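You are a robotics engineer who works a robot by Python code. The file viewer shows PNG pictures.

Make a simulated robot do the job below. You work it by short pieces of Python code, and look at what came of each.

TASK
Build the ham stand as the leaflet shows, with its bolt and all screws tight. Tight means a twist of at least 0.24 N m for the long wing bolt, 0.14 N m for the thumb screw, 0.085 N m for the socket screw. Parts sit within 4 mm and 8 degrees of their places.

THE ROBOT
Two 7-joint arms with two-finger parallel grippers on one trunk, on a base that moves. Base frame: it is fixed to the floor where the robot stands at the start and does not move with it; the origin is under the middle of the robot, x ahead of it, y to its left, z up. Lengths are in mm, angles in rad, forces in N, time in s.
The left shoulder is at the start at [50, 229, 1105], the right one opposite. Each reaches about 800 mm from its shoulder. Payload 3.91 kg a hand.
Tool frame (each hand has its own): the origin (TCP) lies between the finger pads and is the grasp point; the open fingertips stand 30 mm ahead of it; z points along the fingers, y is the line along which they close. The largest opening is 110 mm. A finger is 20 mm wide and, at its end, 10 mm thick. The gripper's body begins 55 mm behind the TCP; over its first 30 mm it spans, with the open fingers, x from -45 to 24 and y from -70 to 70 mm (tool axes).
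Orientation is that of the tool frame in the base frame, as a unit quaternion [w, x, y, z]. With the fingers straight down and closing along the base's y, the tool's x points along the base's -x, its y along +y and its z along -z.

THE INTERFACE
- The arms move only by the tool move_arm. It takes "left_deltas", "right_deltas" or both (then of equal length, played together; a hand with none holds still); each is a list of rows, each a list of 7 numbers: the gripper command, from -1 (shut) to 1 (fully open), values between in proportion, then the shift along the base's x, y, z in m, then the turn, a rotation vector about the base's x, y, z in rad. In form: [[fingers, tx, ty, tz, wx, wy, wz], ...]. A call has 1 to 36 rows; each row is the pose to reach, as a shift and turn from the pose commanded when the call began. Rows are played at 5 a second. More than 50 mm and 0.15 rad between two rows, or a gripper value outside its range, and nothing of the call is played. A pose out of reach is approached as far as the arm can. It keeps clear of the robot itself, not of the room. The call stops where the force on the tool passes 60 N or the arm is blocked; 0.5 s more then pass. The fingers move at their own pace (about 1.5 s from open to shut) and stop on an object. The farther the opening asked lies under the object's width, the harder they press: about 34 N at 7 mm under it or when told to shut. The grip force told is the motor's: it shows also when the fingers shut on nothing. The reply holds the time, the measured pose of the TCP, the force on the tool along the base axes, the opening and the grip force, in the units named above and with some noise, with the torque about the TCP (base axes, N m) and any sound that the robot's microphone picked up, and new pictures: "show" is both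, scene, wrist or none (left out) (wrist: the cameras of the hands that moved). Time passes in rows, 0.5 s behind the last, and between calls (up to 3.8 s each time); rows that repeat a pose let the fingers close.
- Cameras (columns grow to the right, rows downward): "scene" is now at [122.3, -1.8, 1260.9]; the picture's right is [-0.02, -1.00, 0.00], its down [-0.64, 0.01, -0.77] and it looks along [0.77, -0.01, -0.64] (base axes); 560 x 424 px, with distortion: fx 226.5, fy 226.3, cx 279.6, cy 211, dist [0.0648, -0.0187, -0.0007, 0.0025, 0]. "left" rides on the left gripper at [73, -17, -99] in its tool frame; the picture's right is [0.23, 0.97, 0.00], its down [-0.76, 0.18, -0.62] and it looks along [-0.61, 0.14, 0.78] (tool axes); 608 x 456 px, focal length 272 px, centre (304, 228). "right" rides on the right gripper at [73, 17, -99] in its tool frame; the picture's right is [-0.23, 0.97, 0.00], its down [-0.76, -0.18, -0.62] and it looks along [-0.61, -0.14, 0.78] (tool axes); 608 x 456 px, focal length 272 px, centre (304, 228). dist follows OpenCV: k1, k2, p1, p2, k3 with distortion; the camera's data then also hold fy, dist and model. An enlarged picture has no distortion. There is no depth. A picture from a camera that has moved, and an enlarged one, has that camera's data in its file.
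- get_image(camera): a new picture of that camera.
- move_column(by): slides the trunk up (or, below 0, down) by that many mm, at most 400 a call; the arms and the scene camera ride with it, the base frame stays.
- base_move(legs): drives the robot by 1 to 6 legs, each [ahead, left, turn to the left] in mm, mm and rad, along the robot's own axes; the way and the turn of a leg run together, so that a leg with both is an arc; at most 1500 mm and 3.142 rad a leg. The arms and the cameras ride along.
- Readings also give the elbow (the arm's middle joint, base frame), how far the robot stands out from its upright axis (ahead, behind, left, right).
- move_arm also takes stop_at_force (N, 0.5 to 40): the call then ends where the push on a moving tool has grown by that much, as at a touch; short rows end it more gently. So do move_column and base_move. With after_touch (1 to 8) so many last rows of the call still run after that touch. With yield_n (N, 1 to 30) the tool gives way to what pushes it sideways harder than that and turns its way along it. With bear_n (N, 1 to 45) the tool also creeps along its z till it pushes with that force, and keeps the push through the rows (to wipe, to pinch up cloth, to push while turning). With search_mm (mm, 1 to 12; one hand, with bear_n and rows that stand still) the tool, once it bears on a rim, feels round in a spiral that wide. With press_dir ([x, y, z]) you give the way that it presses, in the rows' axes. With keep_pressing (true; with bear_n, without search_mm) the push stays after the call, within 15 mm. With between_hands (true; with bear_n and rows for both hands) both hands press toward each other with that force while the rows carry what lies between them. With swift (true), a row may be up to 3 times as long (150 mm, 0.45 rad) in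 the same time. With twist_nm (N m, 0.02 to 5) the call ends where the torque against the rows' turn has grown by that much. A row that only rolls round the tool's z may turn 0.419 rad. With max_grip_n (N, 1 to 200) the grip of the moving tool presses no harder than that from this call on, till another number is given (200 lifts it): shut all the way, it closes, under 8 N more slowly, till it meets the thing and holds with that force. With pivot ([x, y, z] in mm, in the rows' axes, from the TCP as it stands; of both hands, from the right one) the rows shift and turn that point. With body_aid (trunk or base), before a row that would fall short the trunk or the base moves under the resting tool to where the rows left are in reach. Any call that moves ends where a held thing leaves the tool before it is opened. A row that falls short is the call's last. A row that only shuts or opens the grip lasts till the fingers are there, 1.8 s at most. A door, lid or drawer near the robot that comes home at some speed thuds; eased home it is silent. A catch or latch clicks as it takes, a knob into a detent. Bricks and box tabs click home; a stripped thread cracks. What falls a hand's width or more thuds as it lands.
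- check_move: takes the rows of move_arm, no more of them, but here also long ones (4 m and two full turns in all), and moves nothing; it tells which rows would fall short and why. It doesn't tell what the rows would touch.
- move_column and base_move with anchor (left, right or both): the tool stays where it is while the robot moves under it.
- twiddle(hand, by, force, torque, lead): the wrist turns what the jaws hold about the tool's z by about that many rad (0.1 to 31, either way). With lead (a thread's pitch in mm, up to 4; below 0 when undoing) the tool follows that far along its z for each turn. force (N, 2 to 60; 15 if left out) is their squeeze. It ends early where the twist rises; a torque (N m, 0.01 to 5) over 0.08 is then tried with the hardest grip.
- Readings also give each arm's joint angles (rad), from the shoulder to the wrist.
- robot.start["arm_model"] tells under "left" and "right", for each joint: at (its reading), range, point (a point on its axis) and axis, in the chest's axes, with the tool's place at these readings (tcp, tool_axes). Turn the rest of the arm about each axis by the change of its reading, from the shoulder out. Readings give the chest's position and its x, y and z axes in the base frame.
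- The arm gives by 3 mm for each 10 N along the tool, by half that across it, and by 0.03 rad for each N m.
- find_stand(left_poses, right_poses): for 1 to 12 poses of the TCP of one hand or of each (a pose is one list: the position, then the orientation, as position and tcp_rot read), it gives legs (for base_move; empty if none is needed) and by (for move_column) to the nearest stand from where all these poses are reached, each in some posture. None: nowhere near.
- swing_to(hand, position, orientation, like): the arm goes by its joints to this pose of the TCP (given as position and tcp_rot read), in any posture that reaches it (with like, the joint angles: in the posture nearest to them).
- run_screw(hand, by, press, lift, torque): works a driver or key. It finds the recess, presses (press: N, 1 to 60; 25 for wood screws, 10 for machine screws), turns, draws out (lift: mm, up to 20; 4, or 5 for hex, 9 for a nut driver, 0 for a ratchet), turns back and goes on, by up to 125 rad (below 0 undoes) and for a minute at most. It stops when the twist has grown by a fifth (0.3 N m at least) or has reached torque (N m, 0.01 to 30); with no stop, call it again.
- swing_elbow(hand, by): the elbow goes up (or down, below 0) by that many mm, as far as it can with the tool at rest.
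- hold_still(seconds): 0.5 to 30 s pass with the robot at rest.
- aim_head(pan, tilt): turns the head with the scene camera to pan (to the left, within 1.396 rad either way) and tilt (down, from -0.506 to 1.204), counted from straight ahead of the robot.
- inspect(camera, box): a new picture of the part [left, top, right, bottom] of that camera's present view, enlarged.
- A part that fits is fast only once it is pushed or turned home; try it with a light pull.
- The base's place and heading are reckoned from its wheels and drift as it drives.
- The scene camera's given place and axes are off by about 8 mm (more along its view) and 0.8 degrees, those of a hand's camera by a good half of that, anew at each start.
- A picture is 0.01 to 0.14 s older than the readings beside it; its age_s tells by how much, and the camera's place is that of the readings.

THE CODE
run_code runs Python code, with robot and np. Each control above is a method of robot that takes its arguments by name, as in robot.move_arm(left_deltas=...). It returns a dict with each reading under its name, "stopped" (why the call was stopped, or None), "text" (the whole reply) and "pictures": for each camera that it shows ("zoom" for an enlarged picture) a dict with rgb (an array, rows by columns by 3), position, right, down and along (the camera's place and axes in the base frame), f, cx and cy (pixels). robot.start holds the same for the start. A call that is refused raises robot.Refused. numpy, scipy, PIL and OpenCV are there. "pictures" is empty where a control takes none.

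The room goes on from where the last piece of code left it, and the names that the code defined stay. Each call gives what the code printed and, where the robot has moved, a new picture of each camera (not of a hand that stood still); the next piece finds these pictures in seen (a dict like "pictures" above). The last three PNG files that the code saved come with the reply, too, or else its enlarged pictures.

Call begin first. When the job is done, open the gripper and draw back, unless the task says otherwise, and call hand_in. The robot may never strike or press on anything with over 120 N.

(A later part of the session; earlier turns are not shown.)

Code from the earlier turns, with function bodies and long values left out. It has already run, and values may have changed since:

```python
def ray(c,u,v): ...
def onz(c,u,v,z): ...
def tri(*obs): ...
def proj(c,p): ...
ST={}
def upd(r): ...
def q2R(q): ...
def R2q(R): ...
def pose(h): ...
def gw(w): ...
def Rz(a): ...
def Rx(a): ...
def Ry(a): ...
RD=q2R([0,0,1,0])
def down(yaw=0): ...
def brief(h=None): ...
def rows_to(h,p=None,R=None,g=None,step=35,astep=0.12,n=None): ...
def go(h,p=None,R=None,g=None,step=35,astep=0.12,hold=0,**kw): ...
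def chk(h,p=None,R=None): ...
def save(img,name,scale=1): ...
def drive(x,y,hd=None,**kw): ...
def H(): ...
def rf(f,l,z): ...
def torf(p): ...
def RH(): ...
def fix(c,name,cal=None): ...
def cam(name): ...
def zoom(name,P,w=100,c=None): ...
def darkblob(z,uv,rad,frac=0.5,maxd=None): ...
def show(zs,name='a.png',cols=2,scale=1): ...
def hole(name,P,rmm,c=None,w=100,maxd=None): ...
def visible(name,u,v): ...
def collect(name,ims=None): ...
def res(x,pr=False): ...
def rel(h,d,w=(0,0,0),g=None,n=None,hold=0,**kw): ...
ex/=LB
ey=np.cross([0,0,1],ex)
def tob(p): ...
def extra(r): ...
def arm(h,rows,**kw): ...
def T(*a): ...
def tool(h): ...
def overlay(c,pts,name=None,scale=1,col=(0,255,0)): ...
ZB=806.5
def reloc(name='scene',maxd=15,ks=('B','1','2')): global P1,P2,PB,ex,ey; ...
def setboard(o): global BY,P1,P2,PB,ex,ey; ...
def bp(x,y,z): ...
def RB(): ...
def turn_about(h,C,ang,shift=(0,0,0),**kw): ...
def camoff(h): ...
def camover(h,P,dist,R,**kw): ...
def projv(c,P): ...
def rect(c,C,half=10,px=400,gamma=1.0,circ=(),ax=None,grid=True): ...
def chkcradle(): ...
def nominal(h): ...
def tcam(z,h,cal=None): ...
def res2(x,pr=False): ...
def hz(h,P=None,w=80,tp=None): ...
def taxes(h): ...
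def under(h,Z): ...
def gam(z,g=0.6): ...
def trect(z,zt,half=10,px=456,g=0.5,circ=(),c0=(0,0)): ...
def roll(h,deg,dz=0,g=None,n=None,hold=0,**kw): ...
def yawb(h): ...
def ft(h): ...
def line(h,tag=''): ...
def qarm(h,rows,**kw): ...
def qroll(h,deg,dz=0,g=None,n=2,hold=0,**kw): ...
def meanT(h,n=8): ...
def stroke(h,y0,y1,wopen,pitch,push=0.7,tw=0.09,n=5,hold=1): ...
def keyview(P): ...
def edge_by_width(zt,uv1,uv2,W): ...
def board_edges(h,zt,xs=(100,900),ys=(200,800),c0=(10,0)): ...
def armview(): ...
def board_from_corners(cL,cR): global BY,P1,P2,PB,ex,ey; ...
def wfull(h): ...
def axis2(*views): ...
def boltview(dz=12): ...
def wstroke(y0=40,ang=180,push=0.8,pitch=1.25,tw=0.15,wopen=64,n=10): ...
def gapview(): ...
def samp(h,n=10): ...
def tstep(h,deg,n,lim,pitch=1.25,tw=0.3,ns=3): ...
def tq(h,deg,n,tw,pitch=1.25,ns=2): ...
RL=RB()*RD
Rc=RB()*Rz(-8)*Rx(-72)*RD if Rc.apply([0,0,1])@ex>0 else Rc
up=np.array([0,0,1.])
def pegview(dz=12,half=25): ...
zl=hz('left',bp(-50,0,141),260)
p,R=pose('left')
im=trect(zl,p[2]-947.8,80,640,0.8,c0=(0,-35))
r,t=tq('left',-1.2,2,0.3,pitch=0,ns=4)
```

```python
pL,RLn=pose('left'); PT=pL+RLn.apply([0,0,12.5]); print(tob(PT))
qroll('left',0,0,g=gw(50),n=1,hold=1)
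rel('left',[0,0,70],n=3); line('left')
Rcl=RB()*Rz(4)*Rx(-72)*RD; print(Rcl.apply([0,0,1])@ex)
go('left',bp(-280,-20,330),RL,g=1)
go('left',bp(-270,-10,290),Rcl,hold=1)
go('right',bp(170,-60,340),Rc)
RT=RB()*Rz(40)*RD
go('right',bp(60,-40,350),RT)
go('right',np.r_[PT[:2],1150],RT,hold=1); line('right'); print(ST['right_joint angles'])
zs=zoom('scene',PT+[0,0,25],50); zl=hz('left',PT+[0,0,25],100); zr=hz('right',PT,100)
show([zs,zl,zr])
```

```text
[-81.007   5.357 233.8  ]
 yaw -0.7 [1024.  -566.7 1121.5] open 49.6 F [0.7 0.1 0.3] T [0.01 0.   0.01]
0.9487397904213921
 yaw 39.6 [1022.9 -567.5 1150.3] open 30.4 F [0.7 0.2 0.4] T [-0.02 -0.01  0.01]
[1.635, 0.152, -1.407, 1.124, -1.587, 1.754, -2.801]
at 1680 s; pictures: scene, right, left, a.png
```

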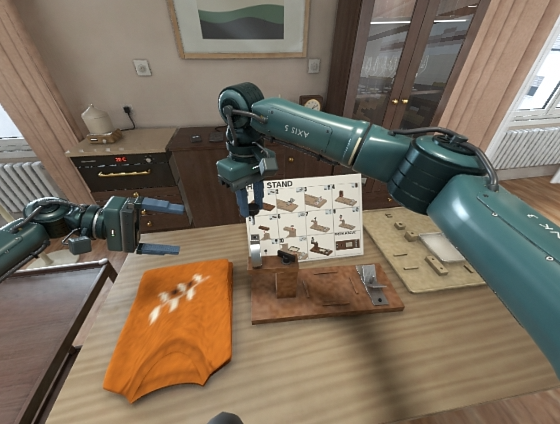

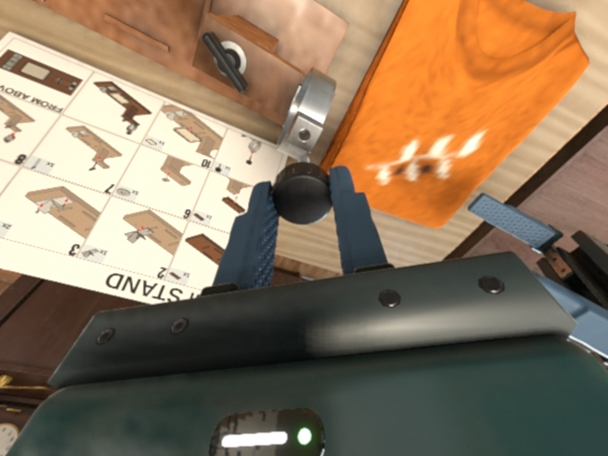

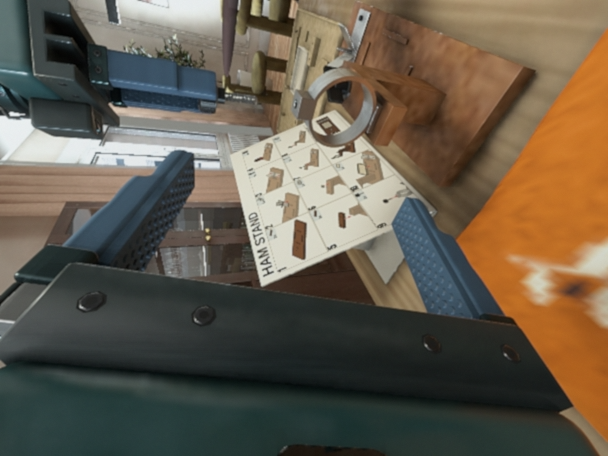

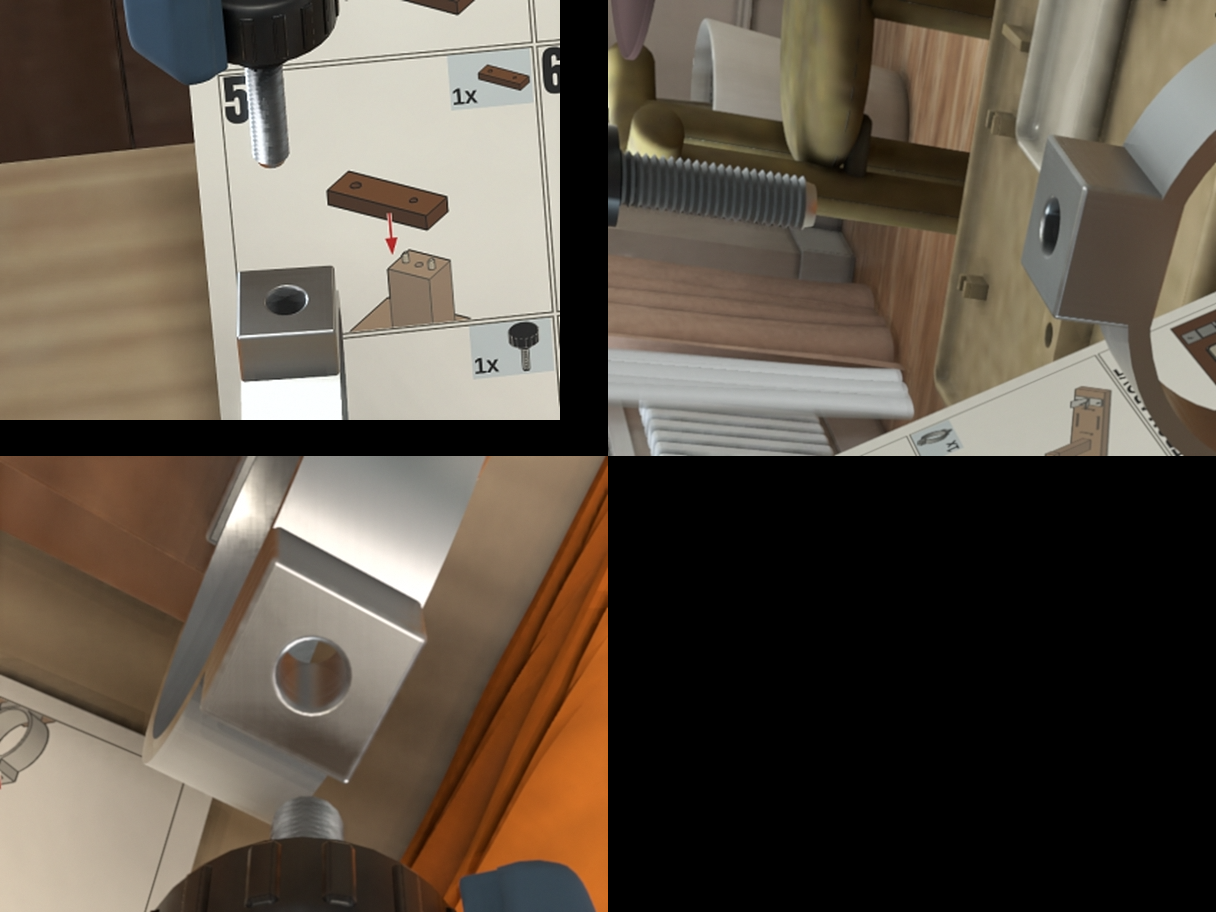

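```python
Ph,e=tri((zs,287,299),(zl,441,226),(zr,313,220)); print(tob(Ph),e)
print(tob(tri((zs,287,299),(zr,313,220))[0]))
Ptip,e=tri((zs,272,160),(zl,205,205)); print('tip',tob(Ptip),e)
Ph2,e=tri((zs,287,299),(zl,441,226)); print('hole2',tob(Ph2),e)
p,R=pose('right'); print('tip in tool',R.inv().apply(Ptip-p))
PT=Ph.copy()
def topview(dz=12,half=25):
    zs=zoom('scene',PT+[0,0,dz],max(40,half*1.7)); zl=hz('left',PT+[0,0,dz],max(70,half*3))
    show([rect(zs,PT+[0,0,dz],half,480,0.7,ax=(ex,up)),rect(zl,PT+[0,0,dz],half,480,0.7,ax=(ey,up))]); return zs,zl
d=Ph2-Ptip; rel('right',[d[0],d[1],d[2]+8],n=2,hold=1); line('right')
zs,zl=topview(16,28)
```

```text
[-81.041   2.14  236.002] [0.586 0.263 0.53 ]
[-81.26    3.059 234.463]
tip [-81.476   3.846 275.084] [0.414 0.414]
hole2 [-80.881   1.874 235.958] [0.354 0.354]
tip in tool [ 1.204  0.667 68.716]
 yaw 39.6 [1023.7 -566.9 1119. ] open 30.4 F [ 0.   0.  -0.7] T [ 0.03 -0.03 -0.03]
at 1681 s; pictures: scene, right, a.png
```

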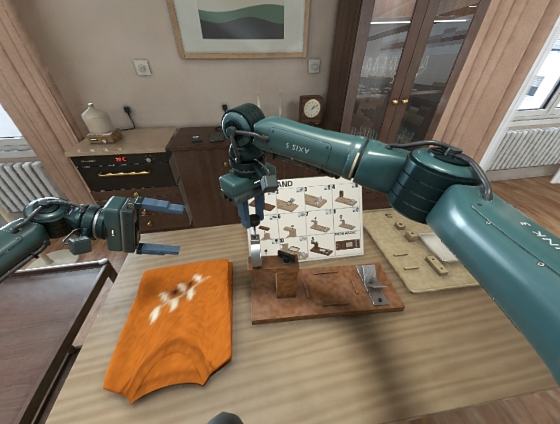

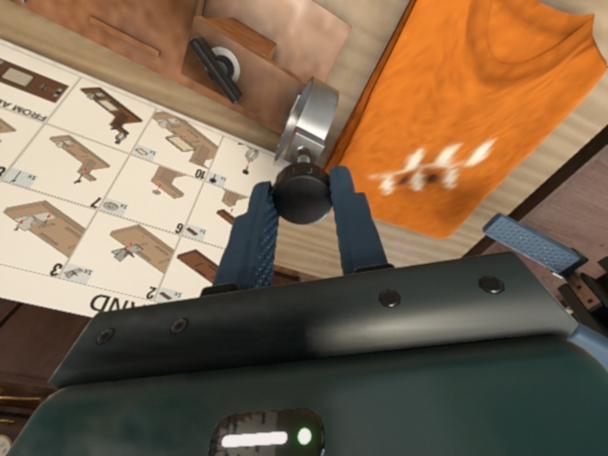

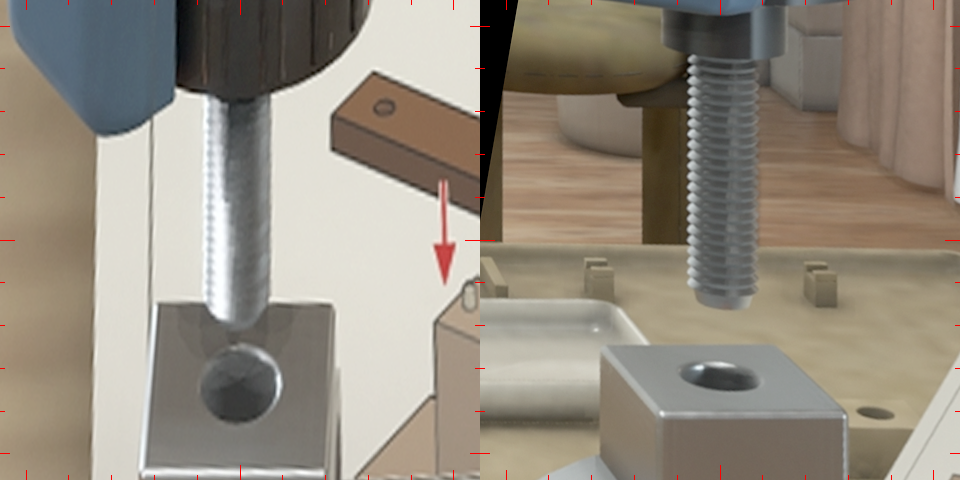

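```python
rel('right',0.7*ex-0.45*ey+[0,0,-6],n=2,hold=2); line('right')
zs,zl=topview(5,14)
```

```text
yaw 39.6 [1024.6 -566.5 1113.4] open 30.4 F [-0.2 -0.6  0. ] T [0.   0.01 0.  ]
at 1682 s; pictures: scene, right, a.png
```

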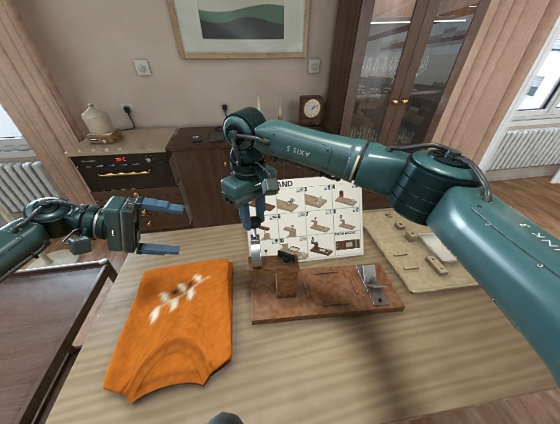

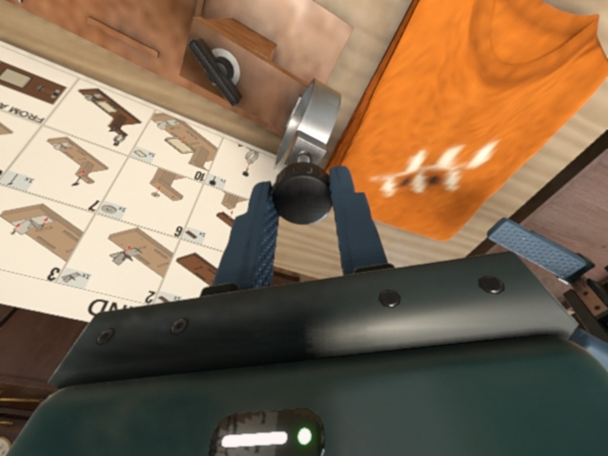

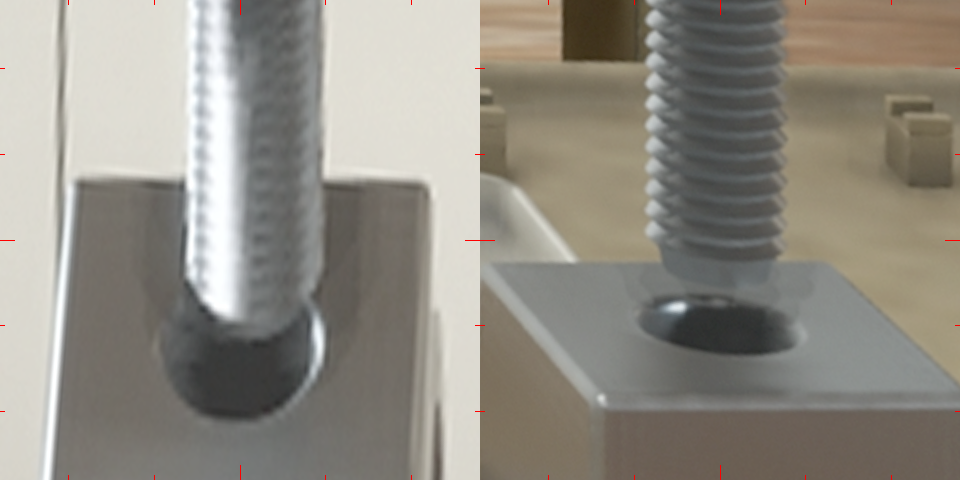

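```python
rel('right',-0.6*ex+0.15*ey,n=1,hold=1)
r=rel('right',[0,0,-30],n=30,hold=1,stop_at_force=3); line('right')
zs,zl=topview(14,22)
```

```text
>> ["stopped in row 9 (right hand): the force on the tool changed by as much as was asked; the commanded pose now lies on the row's line, as far along as the tool got"]
STOP: stopped in row 9 (right hand): the force on the tool changed by as much as was asked; the commanded pose now lies on the row's line, as far along as the tool got
 yaw 39.6 [1023.9 -566.2 1105.7] open 30.4 F [1.8 0.  0.1] T [0.05 0.02 0.  ]
at 1685 s; pictures: scene, right, a.png
```

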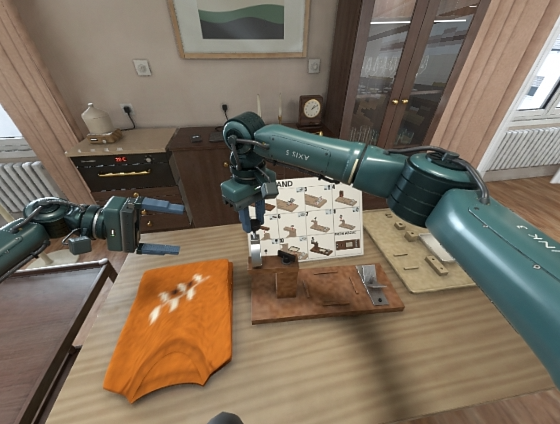

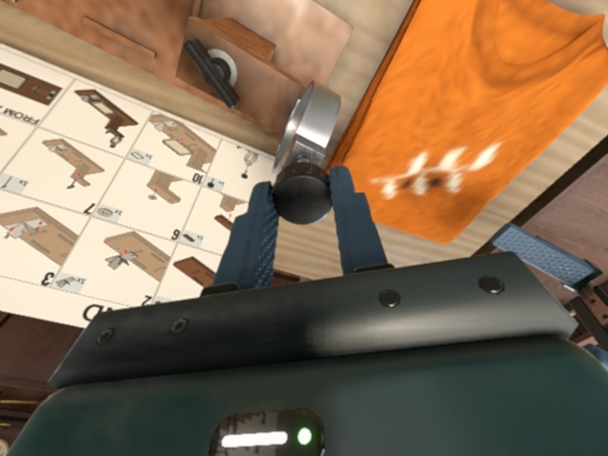

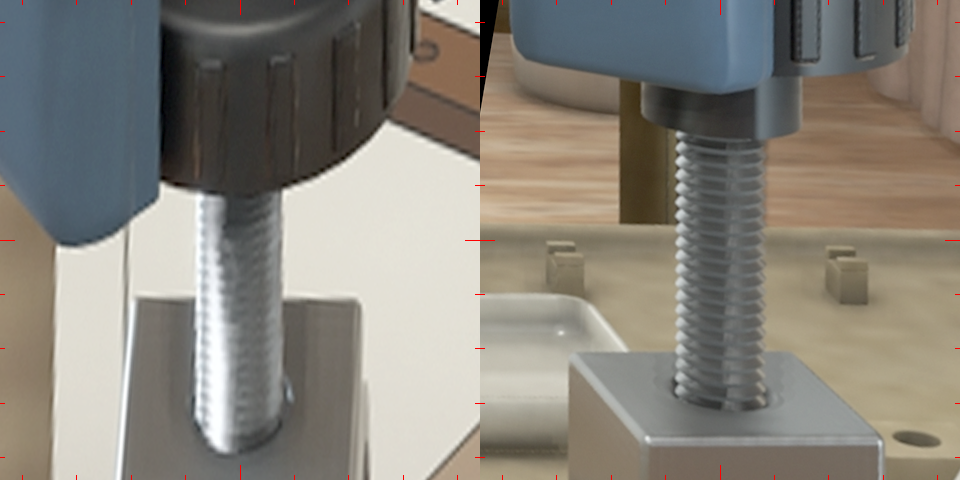

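```python
rel('right',[0.2,0,-1.0],n=1,hold=2); line('right')
for i in range(6):
    r=qroll('right',-50,-0.17,n=3,hold=1,twist_nm=0.15); line('right',str(r['stopped'])); e=[l for l in extra(r) if 'joints allow' not in l]
    if e: print(e)
    if r['stopped']: break
zs,zl=topview(14,22)
```

```text
yaw 39.6 [1023.9 -566.2 1105.7] open 30.4 F [ 0.4 -0.2  1.5] T [0.06 0.06 0.  ]
None yaw -10.1 [1024.  -566.5 1103.5] open 30.4 F [-1.9  1.   1.8] T [ 0.01 -0.01  0.02]
None yaw -60.1 [1024.6 -566.1 1103.9] open 30.4 F [ 1.  -0.2 -1.3] T [ 0.   -0.02  0.  ]
None yaw -110.1 [1024.2 -566.7 1103. ] open 30.4 F [ 0.5  0.4 -3.1] T [-0.01  0.03  0.02]
None yaw -160.2 [1024.4 -567.  1104. ] open 30.4 F [ 2.7  0.3 -2.9] T [-0.01  0.03  0.06]
None yaw 149.8 [1024.5 -568.2 1101.8] open 30.4 F [ 3.3 -0.7 -6.3] T [-0.02 -0.03  0.06]
None yaw 99.9 [1024.4 -567.7 1101.6] open 30.4 F [ 1.  -2.4 -7.3] T [-0.02  0.01  0.04]
at 1692 s; pictures: scene, right, a.png
```

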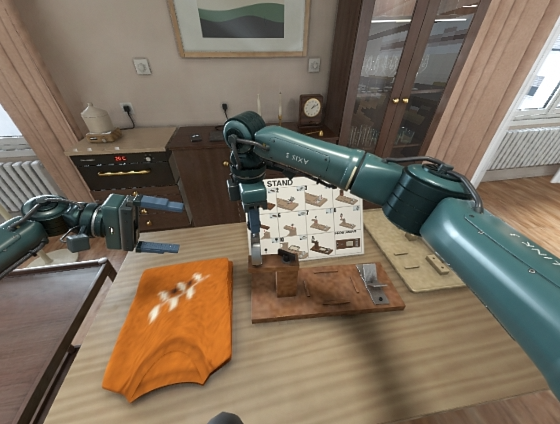

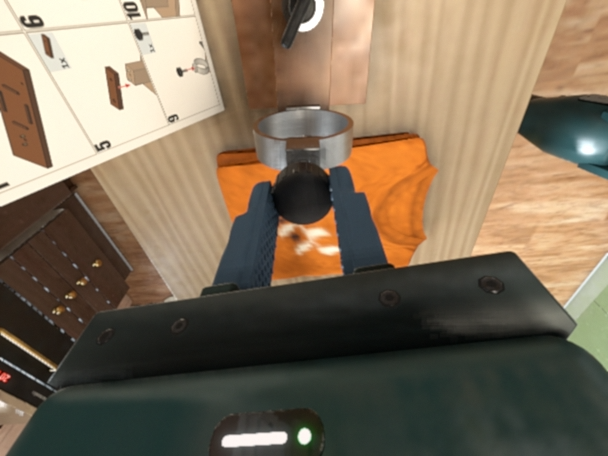

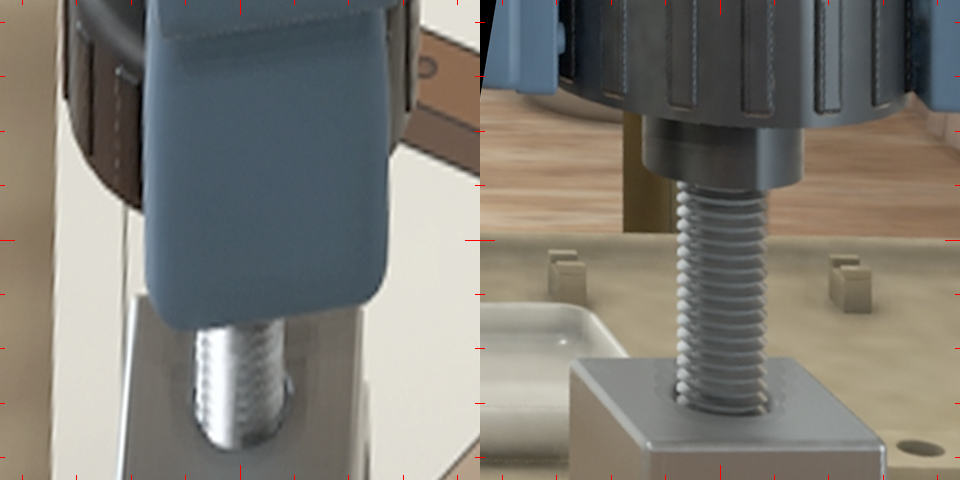

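```python
rel('right',[0.1,-0.3,-2.2],n=1,hold=2); line('right')
def sstroke(y0=40,ang=300,pitch=4.9,tw=0.12,wopen=42,n=20):
    h='right'
    qroll(h,0,0,g=gw(wopen),n=1,hold=1)
    d=(y0-yawb(h)+20)%360-20
    qroll(h,d,0,n=int(np.ceil(abs(d)/21)) or 1,hold=1)
    qroll(h,0,0,g=-1,n=1,hold=2); line(h,'shut')
    r=qroll(h,-ang,-pitch*ang/360,n=n,hold=1,twist_nm=tw); line(h,'end '+str(r['stopped']))
    e=[l for l in extra(r) if 'joints allow' not in l and 'stopped in' not in l]
    if e: print(e)
    return r
r=sstroke()
zs,zl=topview(14,22)
```

```text
yaw 99.9 [1024.4 -567.8 1101.6] open 30.4 F [ 0.9 -0.4 -0.8] T [ 0.02 -0.04 -0.01]
shut yaw 40.1 [1023.3 -565.7 1101.7] open 29.8 F [ 0.  -0.2  0.4] T [-0.01  0.    0.01]
end None yaw 100.0 [1023.3 -567.7 1095.6] open 29.8 F [ 0.5 -0.7  0. ] T [ 0.   -0.01 -0.02]
at 1703 s; pictures: scene, right, a.png
```

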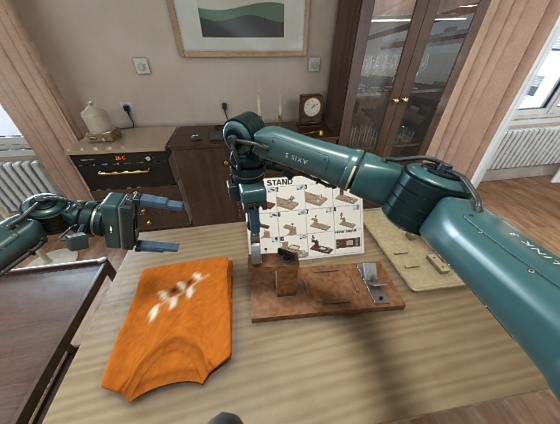

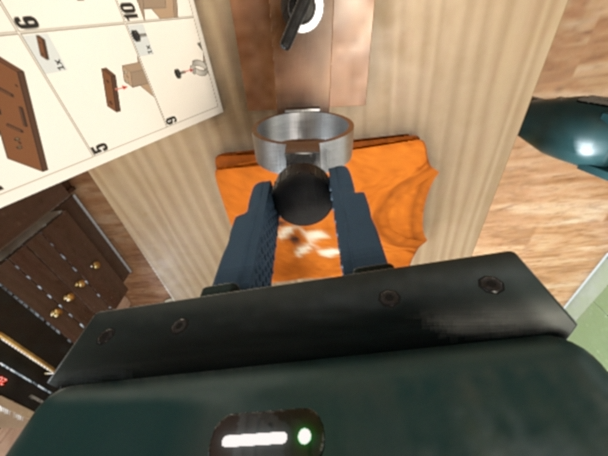

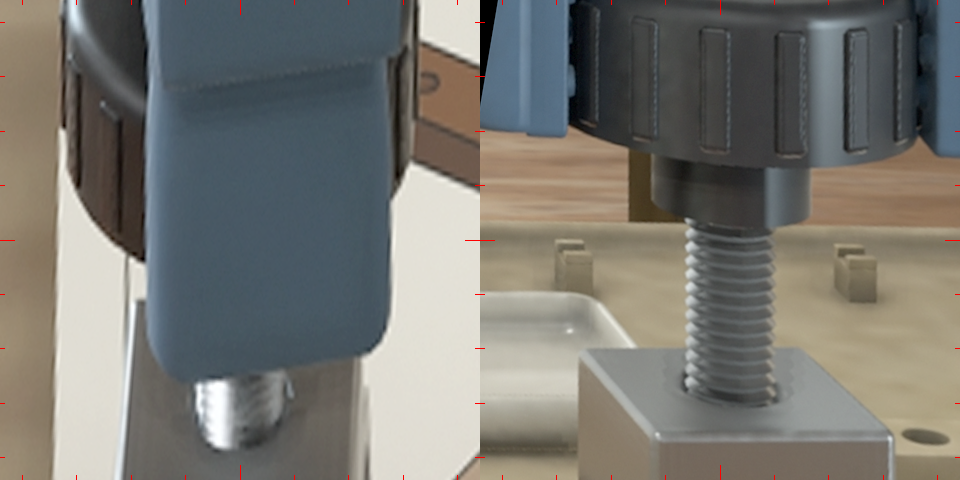

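```python
for i in range(2):
    r=sstroke(pitch=5.0,n=32,tw=0.11)
    if r['stopped']: break
zs,zl=topview(8,20)
```

```text
shut yaw 39.8 [1024.6 -566.9 1096.1] open 30.0 F [-0.6  1.4 -0.1] T [0.01 0.   0.02]
end None yaw 99.9 [1023.7 -566.3 1091.7] open 30.0 F [-0.6  0.   0.2] T [0.   0.02 0.01]
shut yaw 39.9 [1023.6 -566.1 1092.1] open 30.3 F [-0.1  0.1  0.1] T [ 0.   -0.02  0.02]
end None yaw 99.9 [1024.3 -566.7 1088.4] open 30.3 F [ 1.3 -0.1 -0.3] T [ 0.03 -0.01  0.03]
at 1727 s; pictures: scene, right, a.png
```

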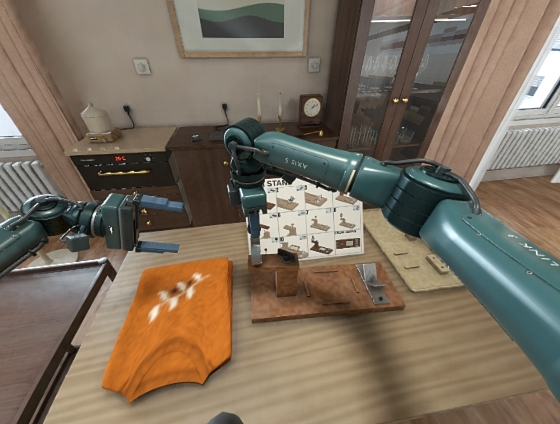

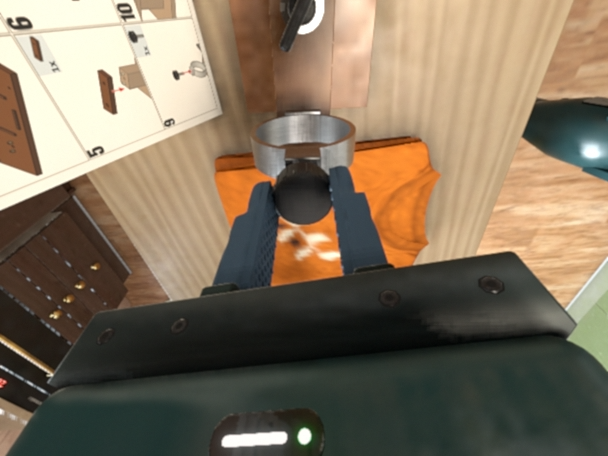

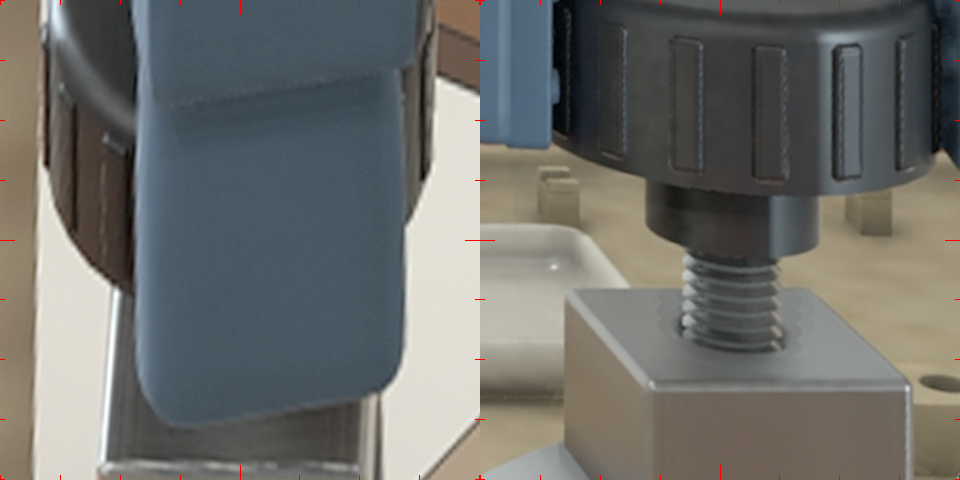

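```python
r=sstroke(pitch=5.0,n=32,tw=0.11)
zs,zl=topview(4,14)
```

```text
shut yaw 40.2 [1024.1 -566.6 1088.2] open 30.0 F [-0.8  0.  -0.2] T [ 0.   -0.01 -0.03]
end None yaw 99.9 [1024.4 -566.8 1084.1] open 30.0 F [-0.4  0.3  0.2] T [0.01 0.01 0.03]
at 1739 s; pictures: scene, right, a.png
```

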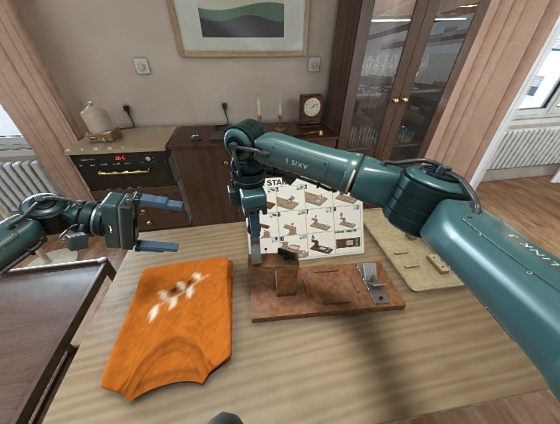

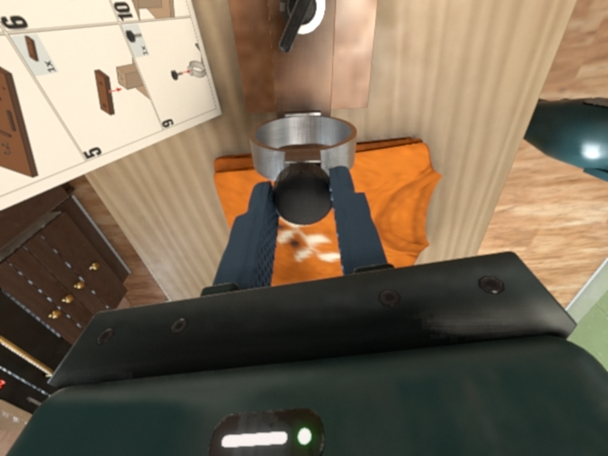

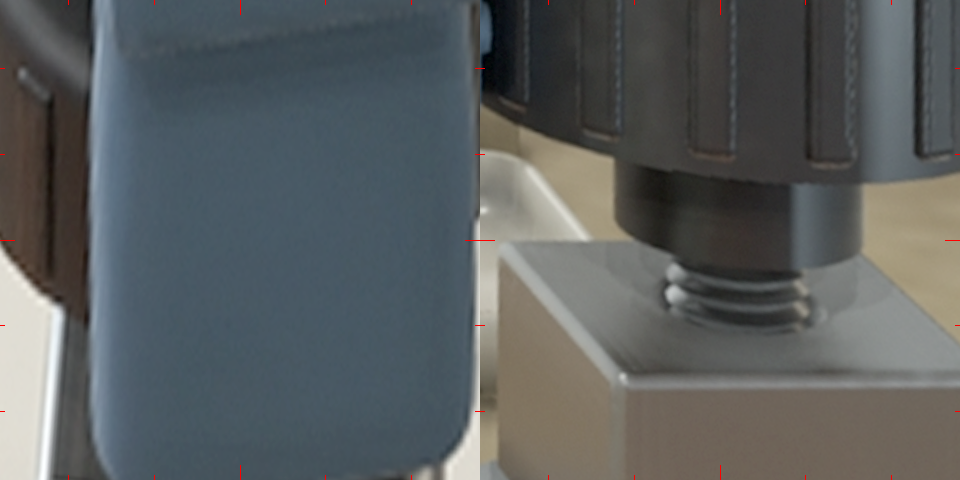

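```python
r=sstroke(ang=200,pitch=5.0,n=30,tw=0.11)
if not r['stopped']:
    r=sstroke(ang=20,pitch=5.0,n=6,tw=0.11)
    for i in range(10):
        r,t=tq('right',-15,5,0.14,pitch=5.0,ns=1)
        if r['stopped'] or t>0.1: break
zs,zl=topview(4,14)
```

```text
shut yaw 40.3 [1024.4 -566.5 1083.8] open 30.2 F [-0.7  0.4  1. ] T [ 0.   -0.03 -0.01]
end None yaw -159.7 [1024.2 -566.7 1081.5] open 30.2 F [-0.3 -0.3 -0.2] T [-0.02  0.02 -0.01]
shut yaw 40.1 [1023.9 -566.7 1081.7] open 30.2 F [ 0.8  0.7 -0.2] T [0.02 0.01 0.04]
end None yaw 19.7 [1023.8 -566.6 1081.4] open 30.2 F [-0.1 -0.3  0.1] T [0.   0.02 0.04]
speed -15.0 yaw 4.8 T0 0.01 [0.01] None [] 30.2 [0.3 0.5 0.2]
speed -15.0 yaw -10.0 T0 0.03 [-0.02] None [] 30.2 [-0.1 -0.2  0.5]
speed -15.0 yaw -25.1 T0 0.05 [-0.01] None [] 30.2 [-0.2  0.3 -0.5]
speed -15.0 yaw -40.0 T0 0.09 [0.07] None [] 30.2 [-0.6  0.   0.3]
speed -15.0 yaw -54.1 T0 -0.23 [-0.22] stopped in row 5 (right hand): the torque grew by the amount asked; the commanded pose is now the measured one [] 30.2 [ 0.5 -0.8 -0.1]
at 1767 s; pictures: scene, right, a.png
```

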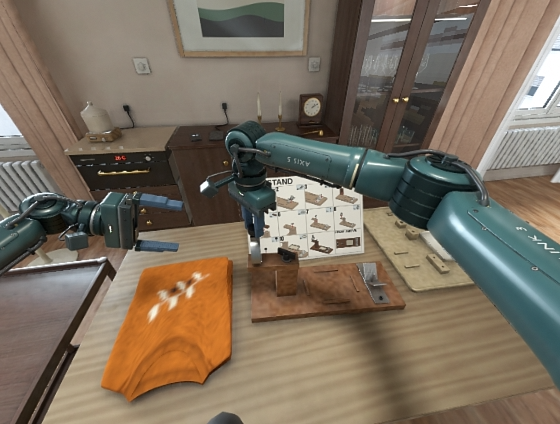

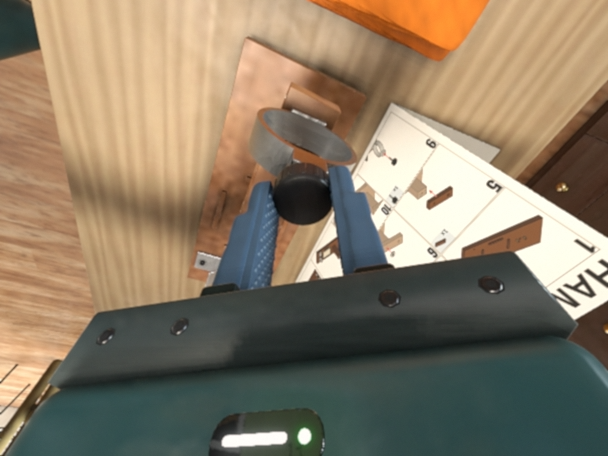

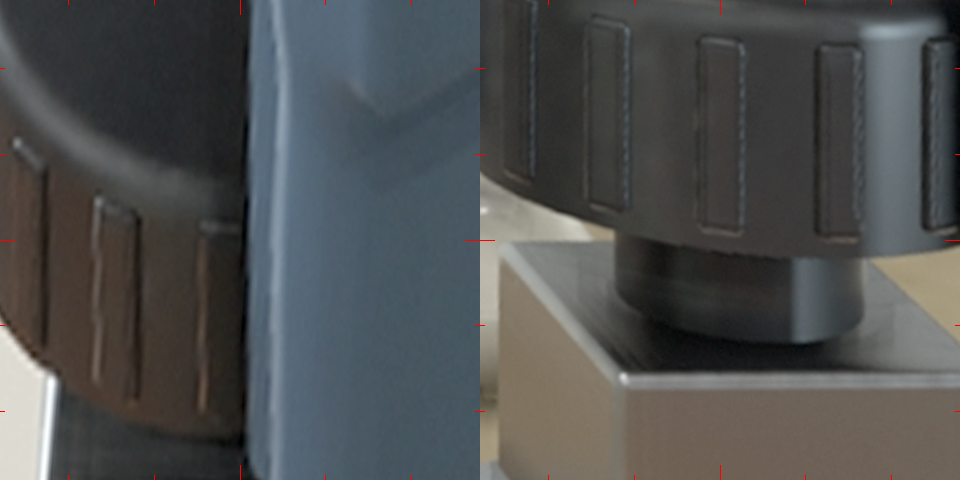

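```python
print(meanT('right',3))
r,t=tq('right',-3,2,0.62,pitch=5.0,ns=4)
if t<0.21: r,t=tq('right',-3,2,0.3,pitch=5.0,ns=4)
```

```text
(array([ 0.2  ,  0.133, -0.4  ,  0.007, -0.007, -0.193]), np.float64(0.015153535218873176))
speed -7.5 yaw -56.0 T0 0.23 [0.22, 0.25, 0.23, 0.23] None [] 30.2 [-1.4 -0.1 -0.8]
at 1771 s; pictures: scene
```

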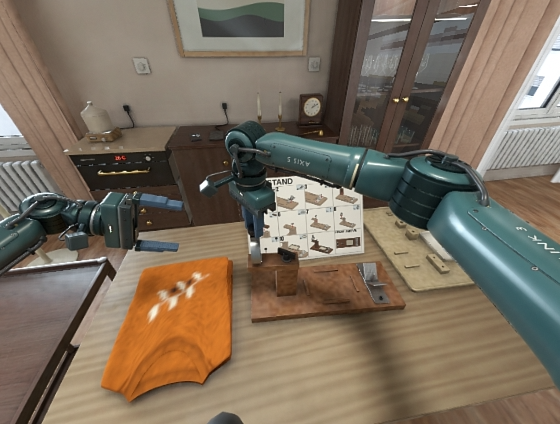

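```python
qroll('right',0,0,g=gw(50),n=1,hold=1)
zs,zl=topview(8,24)
ZTOP=None
rel('right',[0,0,45],n=2); line('right')
PW=bp(0,0,977.3-ZB)
go('right',np.r_[PW[:2],1125],RB()*Rz(-32)*RD,g=gw(64),hold=1); line('right')
zr=hz('right',PW,130); p,R=pose('right')
zl=hz('left',PT+[0,0,10],130)
show([trect(zr,p[2]-977.3,40,480,0.5),rect(zl,PT+[0,0,5],40,480,0.7,ax=(ey,up))])
```

```text
yaw -56.6 [1024.1 -566.3 1125.2] open 50.2 F [ 0.4 -0.4 -0.7] T [ 0.04 -0.01  0.03]
 yaw -31.8 [1018.1 -488.1 1124.4] open 64.1 F [ 0.3 -0.2  0.8] T [-0.01 -0.01 -0.02]
at 1775 s; pictures: scene, right, a.png
```

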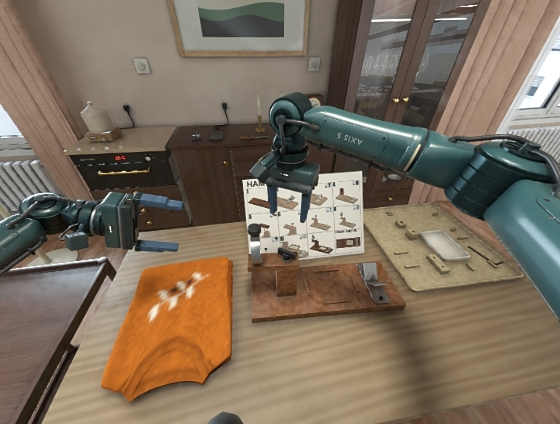

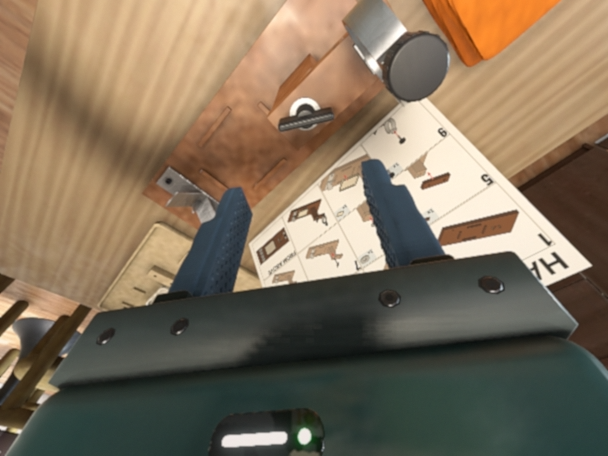

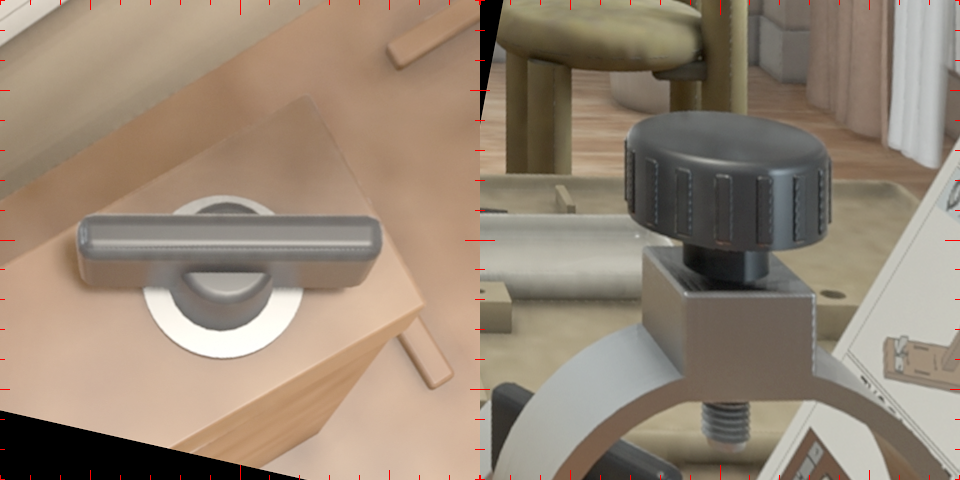

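```python
a,b=taxes('right'); rel('right',-1.6*a+0.3*b,n=1,hold=1)
p,R=pose('right'); r=rel('right',[0,0,1040-p[2]],n=4)
r=rel('right',[0,0,-24],n=4,hold=1,stop_at_force=3); line('right')
zs=zoom('scene',bp(-45,0,240),90); zl=hz('left',PT+[0,0,20],220); zr=hz('right',tp=[0,0,39],w=130); p,R=pose('right')
show([zs,rect(zl,PT+[0,0,20],70,456,0.7,ax=(ey,up)),trect(zr,p[2]-977.3,40,456,0.5)])
```

```text
yaw -31.9 [1016.4 -487.6 1017.3] open 64.1 F [-0.3 -1.4 -0.5] T [0.03 0.05 0.  ]
at 1778 s; pictures: scene, right, a.png
```

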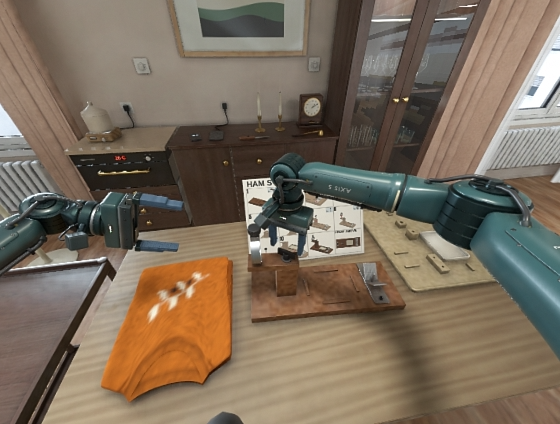

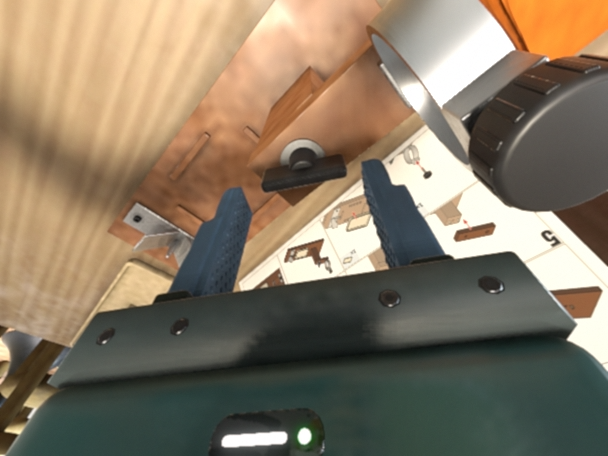

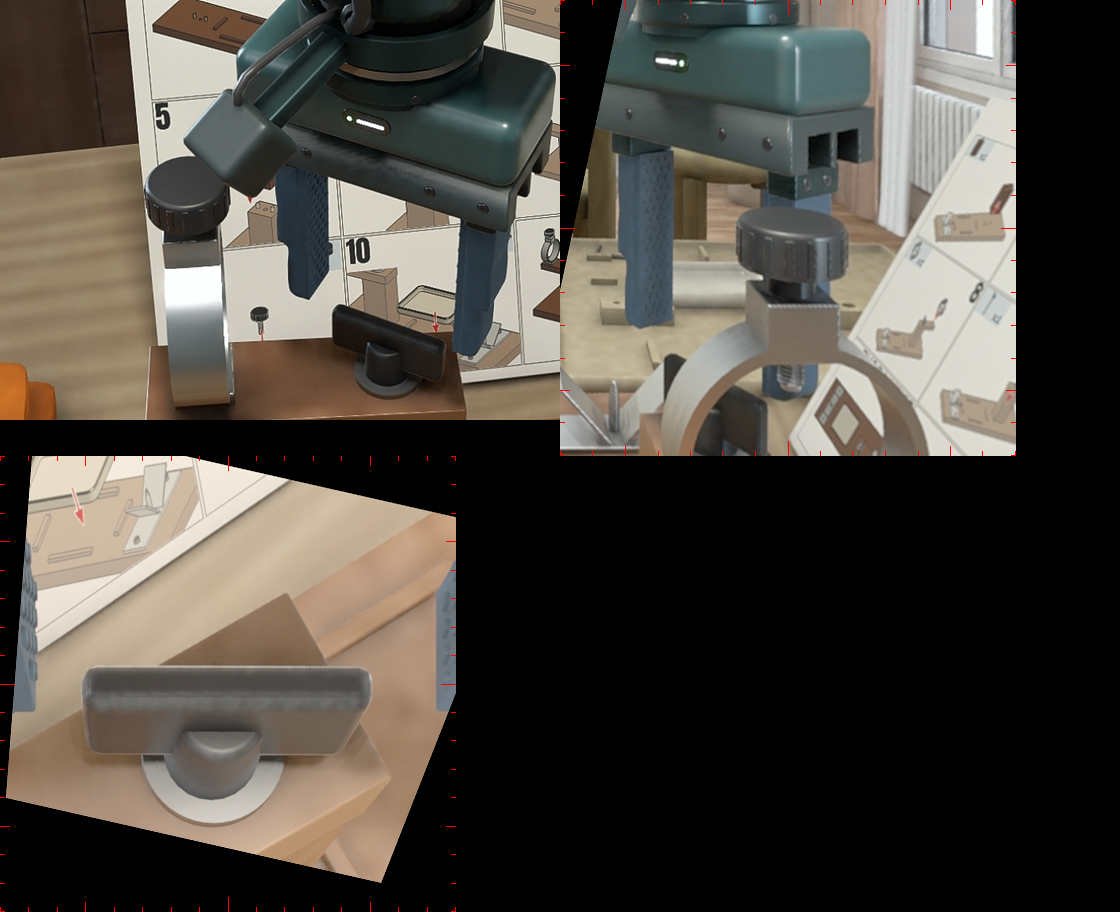

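```python
a,b=taxes('right'); rel('right',-0.1*a-0.6*b,n=1)
r=rel('right',[0,0,-19.5],n=4,hold=1,stop_at_force=3); line('right')
qroll('right',0,0,g=-1,n=1,hold=3); line('right')
samp('right')
def wingang():
    zr=hz('right',tp=[0,0,35],w=130); p,R=pose('right')
    return trect(zr,p[2]-948,45,540,0.6)
imA=wingang(); zs=zoom('scene',bp(-45,0,240),90); show([imA,zs])
```

```text
yaw -31.9 [1016.5 -487.9  998.4] open 64.1 F [ 0.1 -0.4  0.5] T [-0.01 -0.01 -0.01]
 yaw -31.9 [1016.7 -487.4  998.3] open 50.9 F [-0.1 -0.1  0. ] T [ 0.07  0.04 -0.01]
mean [ 0.08   0.19   0.05  -0.001  0.001  0.012] std [0.614 0.556 0.486 0.048 0.055 0.035]
at 1786 s; pictures: scene, right, a.png
```

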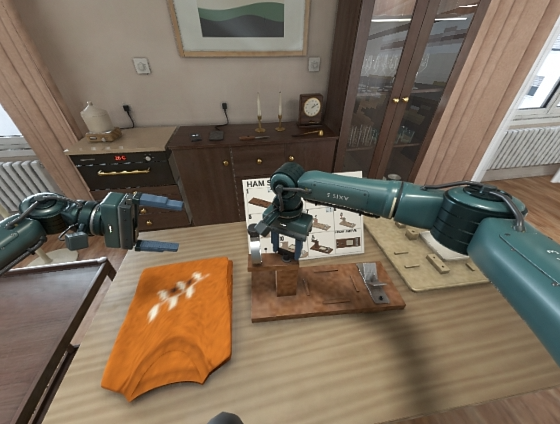

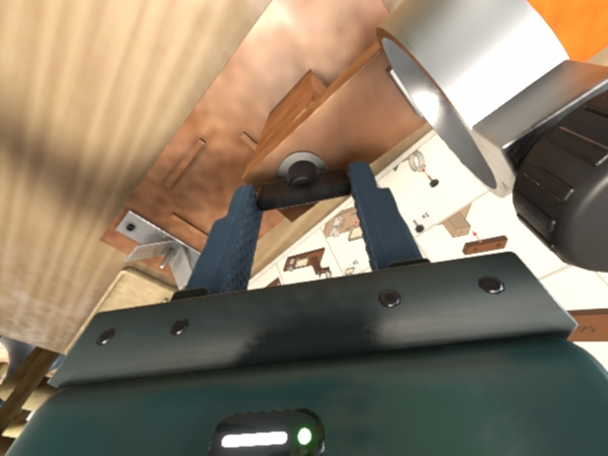

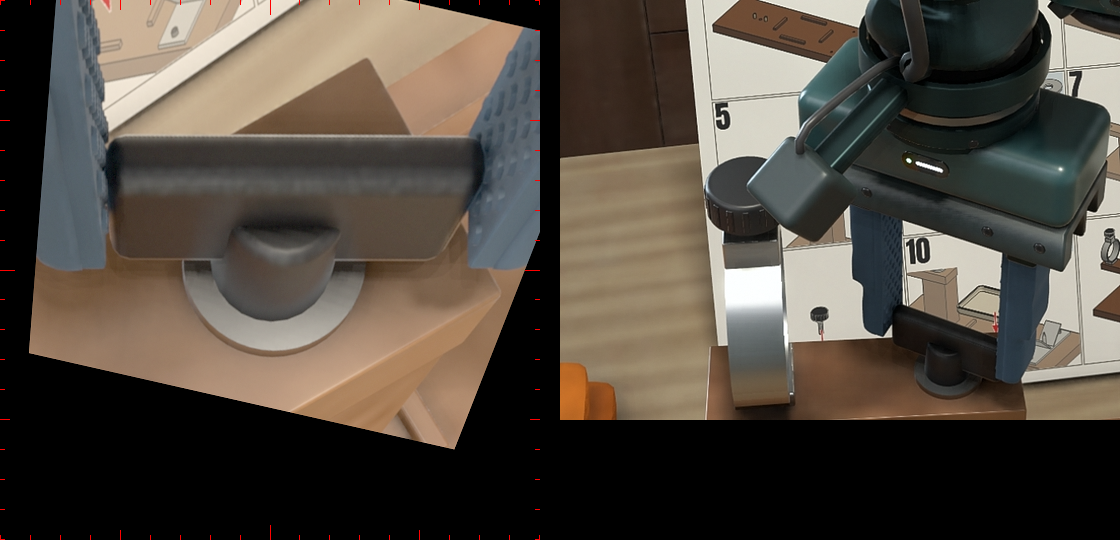

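```python
r,t=tq('right',-1.0,1,0.7,pitch=0,ns=10)
r,t=tq('right',-3.0,18,0.7,pitch=0,ns=8)
imB=wingang(); show([imA,imB])
```

```text
speed -5.0 yaw -31.9 T0 0.32 [0.23, 0.14, 0.13, 0.12, 0.1, 0.1, 0.09, 0.07, 0.13, 0.1] None [] 50.9 [0.  0.8 0.3]
speed -0.8 yaw -35.4 T0 0.28 [0.13, 0.12, 0.12, 0.06, 0.11, 0.09, 0.04, 0.1] None [] 50.9 [0.  0.1 0.1]
at 1800 s; pictures: scene, right, a.png
```

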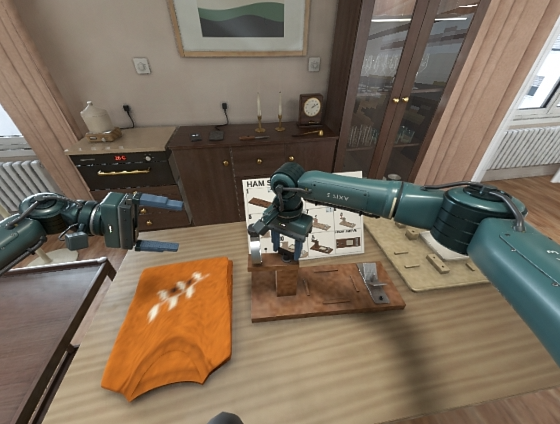

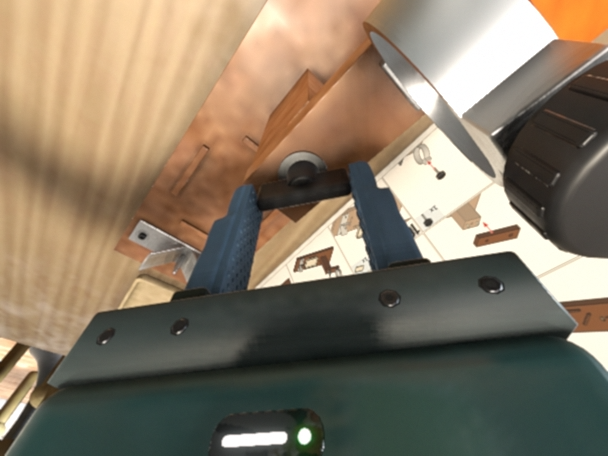

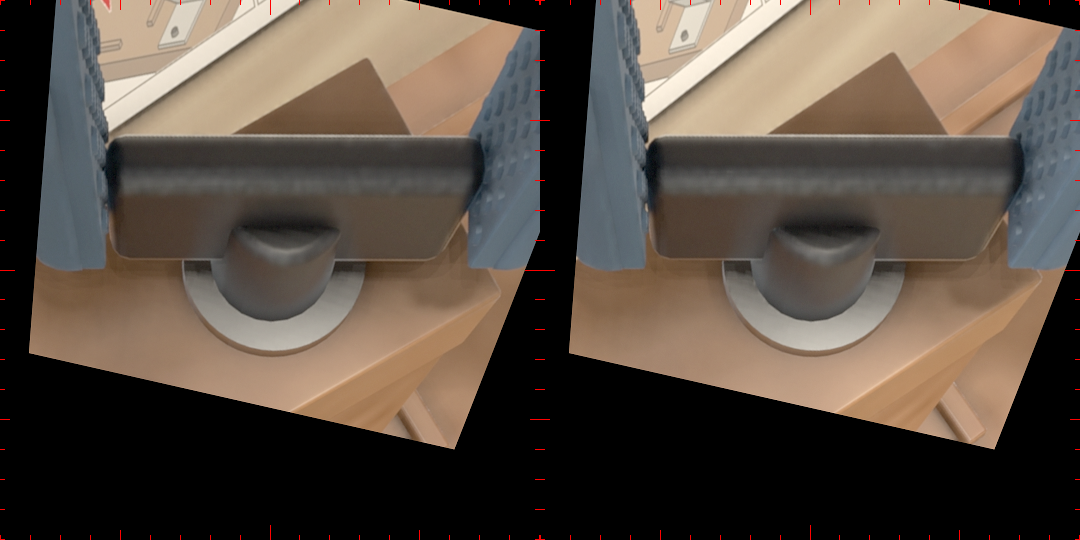

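```python
for i in range(4):
    r,t=tq('right',-8,5,0.7,pitch=1.25,ns=7)
    if r['stopped'] or t>0.68: break
imB=wingang(); zs=zoom('scene',bp(-45,0,240),90); show([imB,zs])
```

```text
speed -8.0 yaw -43.0 T0 0.46 [0.23, 0.21, 0.14, 0.08, 0.14, 0.04, 0.03] None [] 50.8 [ 0.4 -0.1 -0.3]
speed -8.0 yaw -50.9 T0 0.5 [0.23, 0.2, 0.16, 0.15, 0.12, 0.17, 0.14] None [] 51.0 [-0.5  0.1 -0.1]
speed -8.0 yaw -58.6 T0 0.6 [0.3, 0.25, 0.12, 0.03, 0.15, 0.12, 0.01] None [] 51.0 [-0.1 -0.8 -0.2]
speed -8.0 yaw -66.6 T0 0.67 [0.33, 0.17, 0.23, 0.05, 0.15, 0.03, 0.16] None [] 51.0 [-0.5 -0.1  0.3]
at 1822 s; pictures: scene, right, a.png
```

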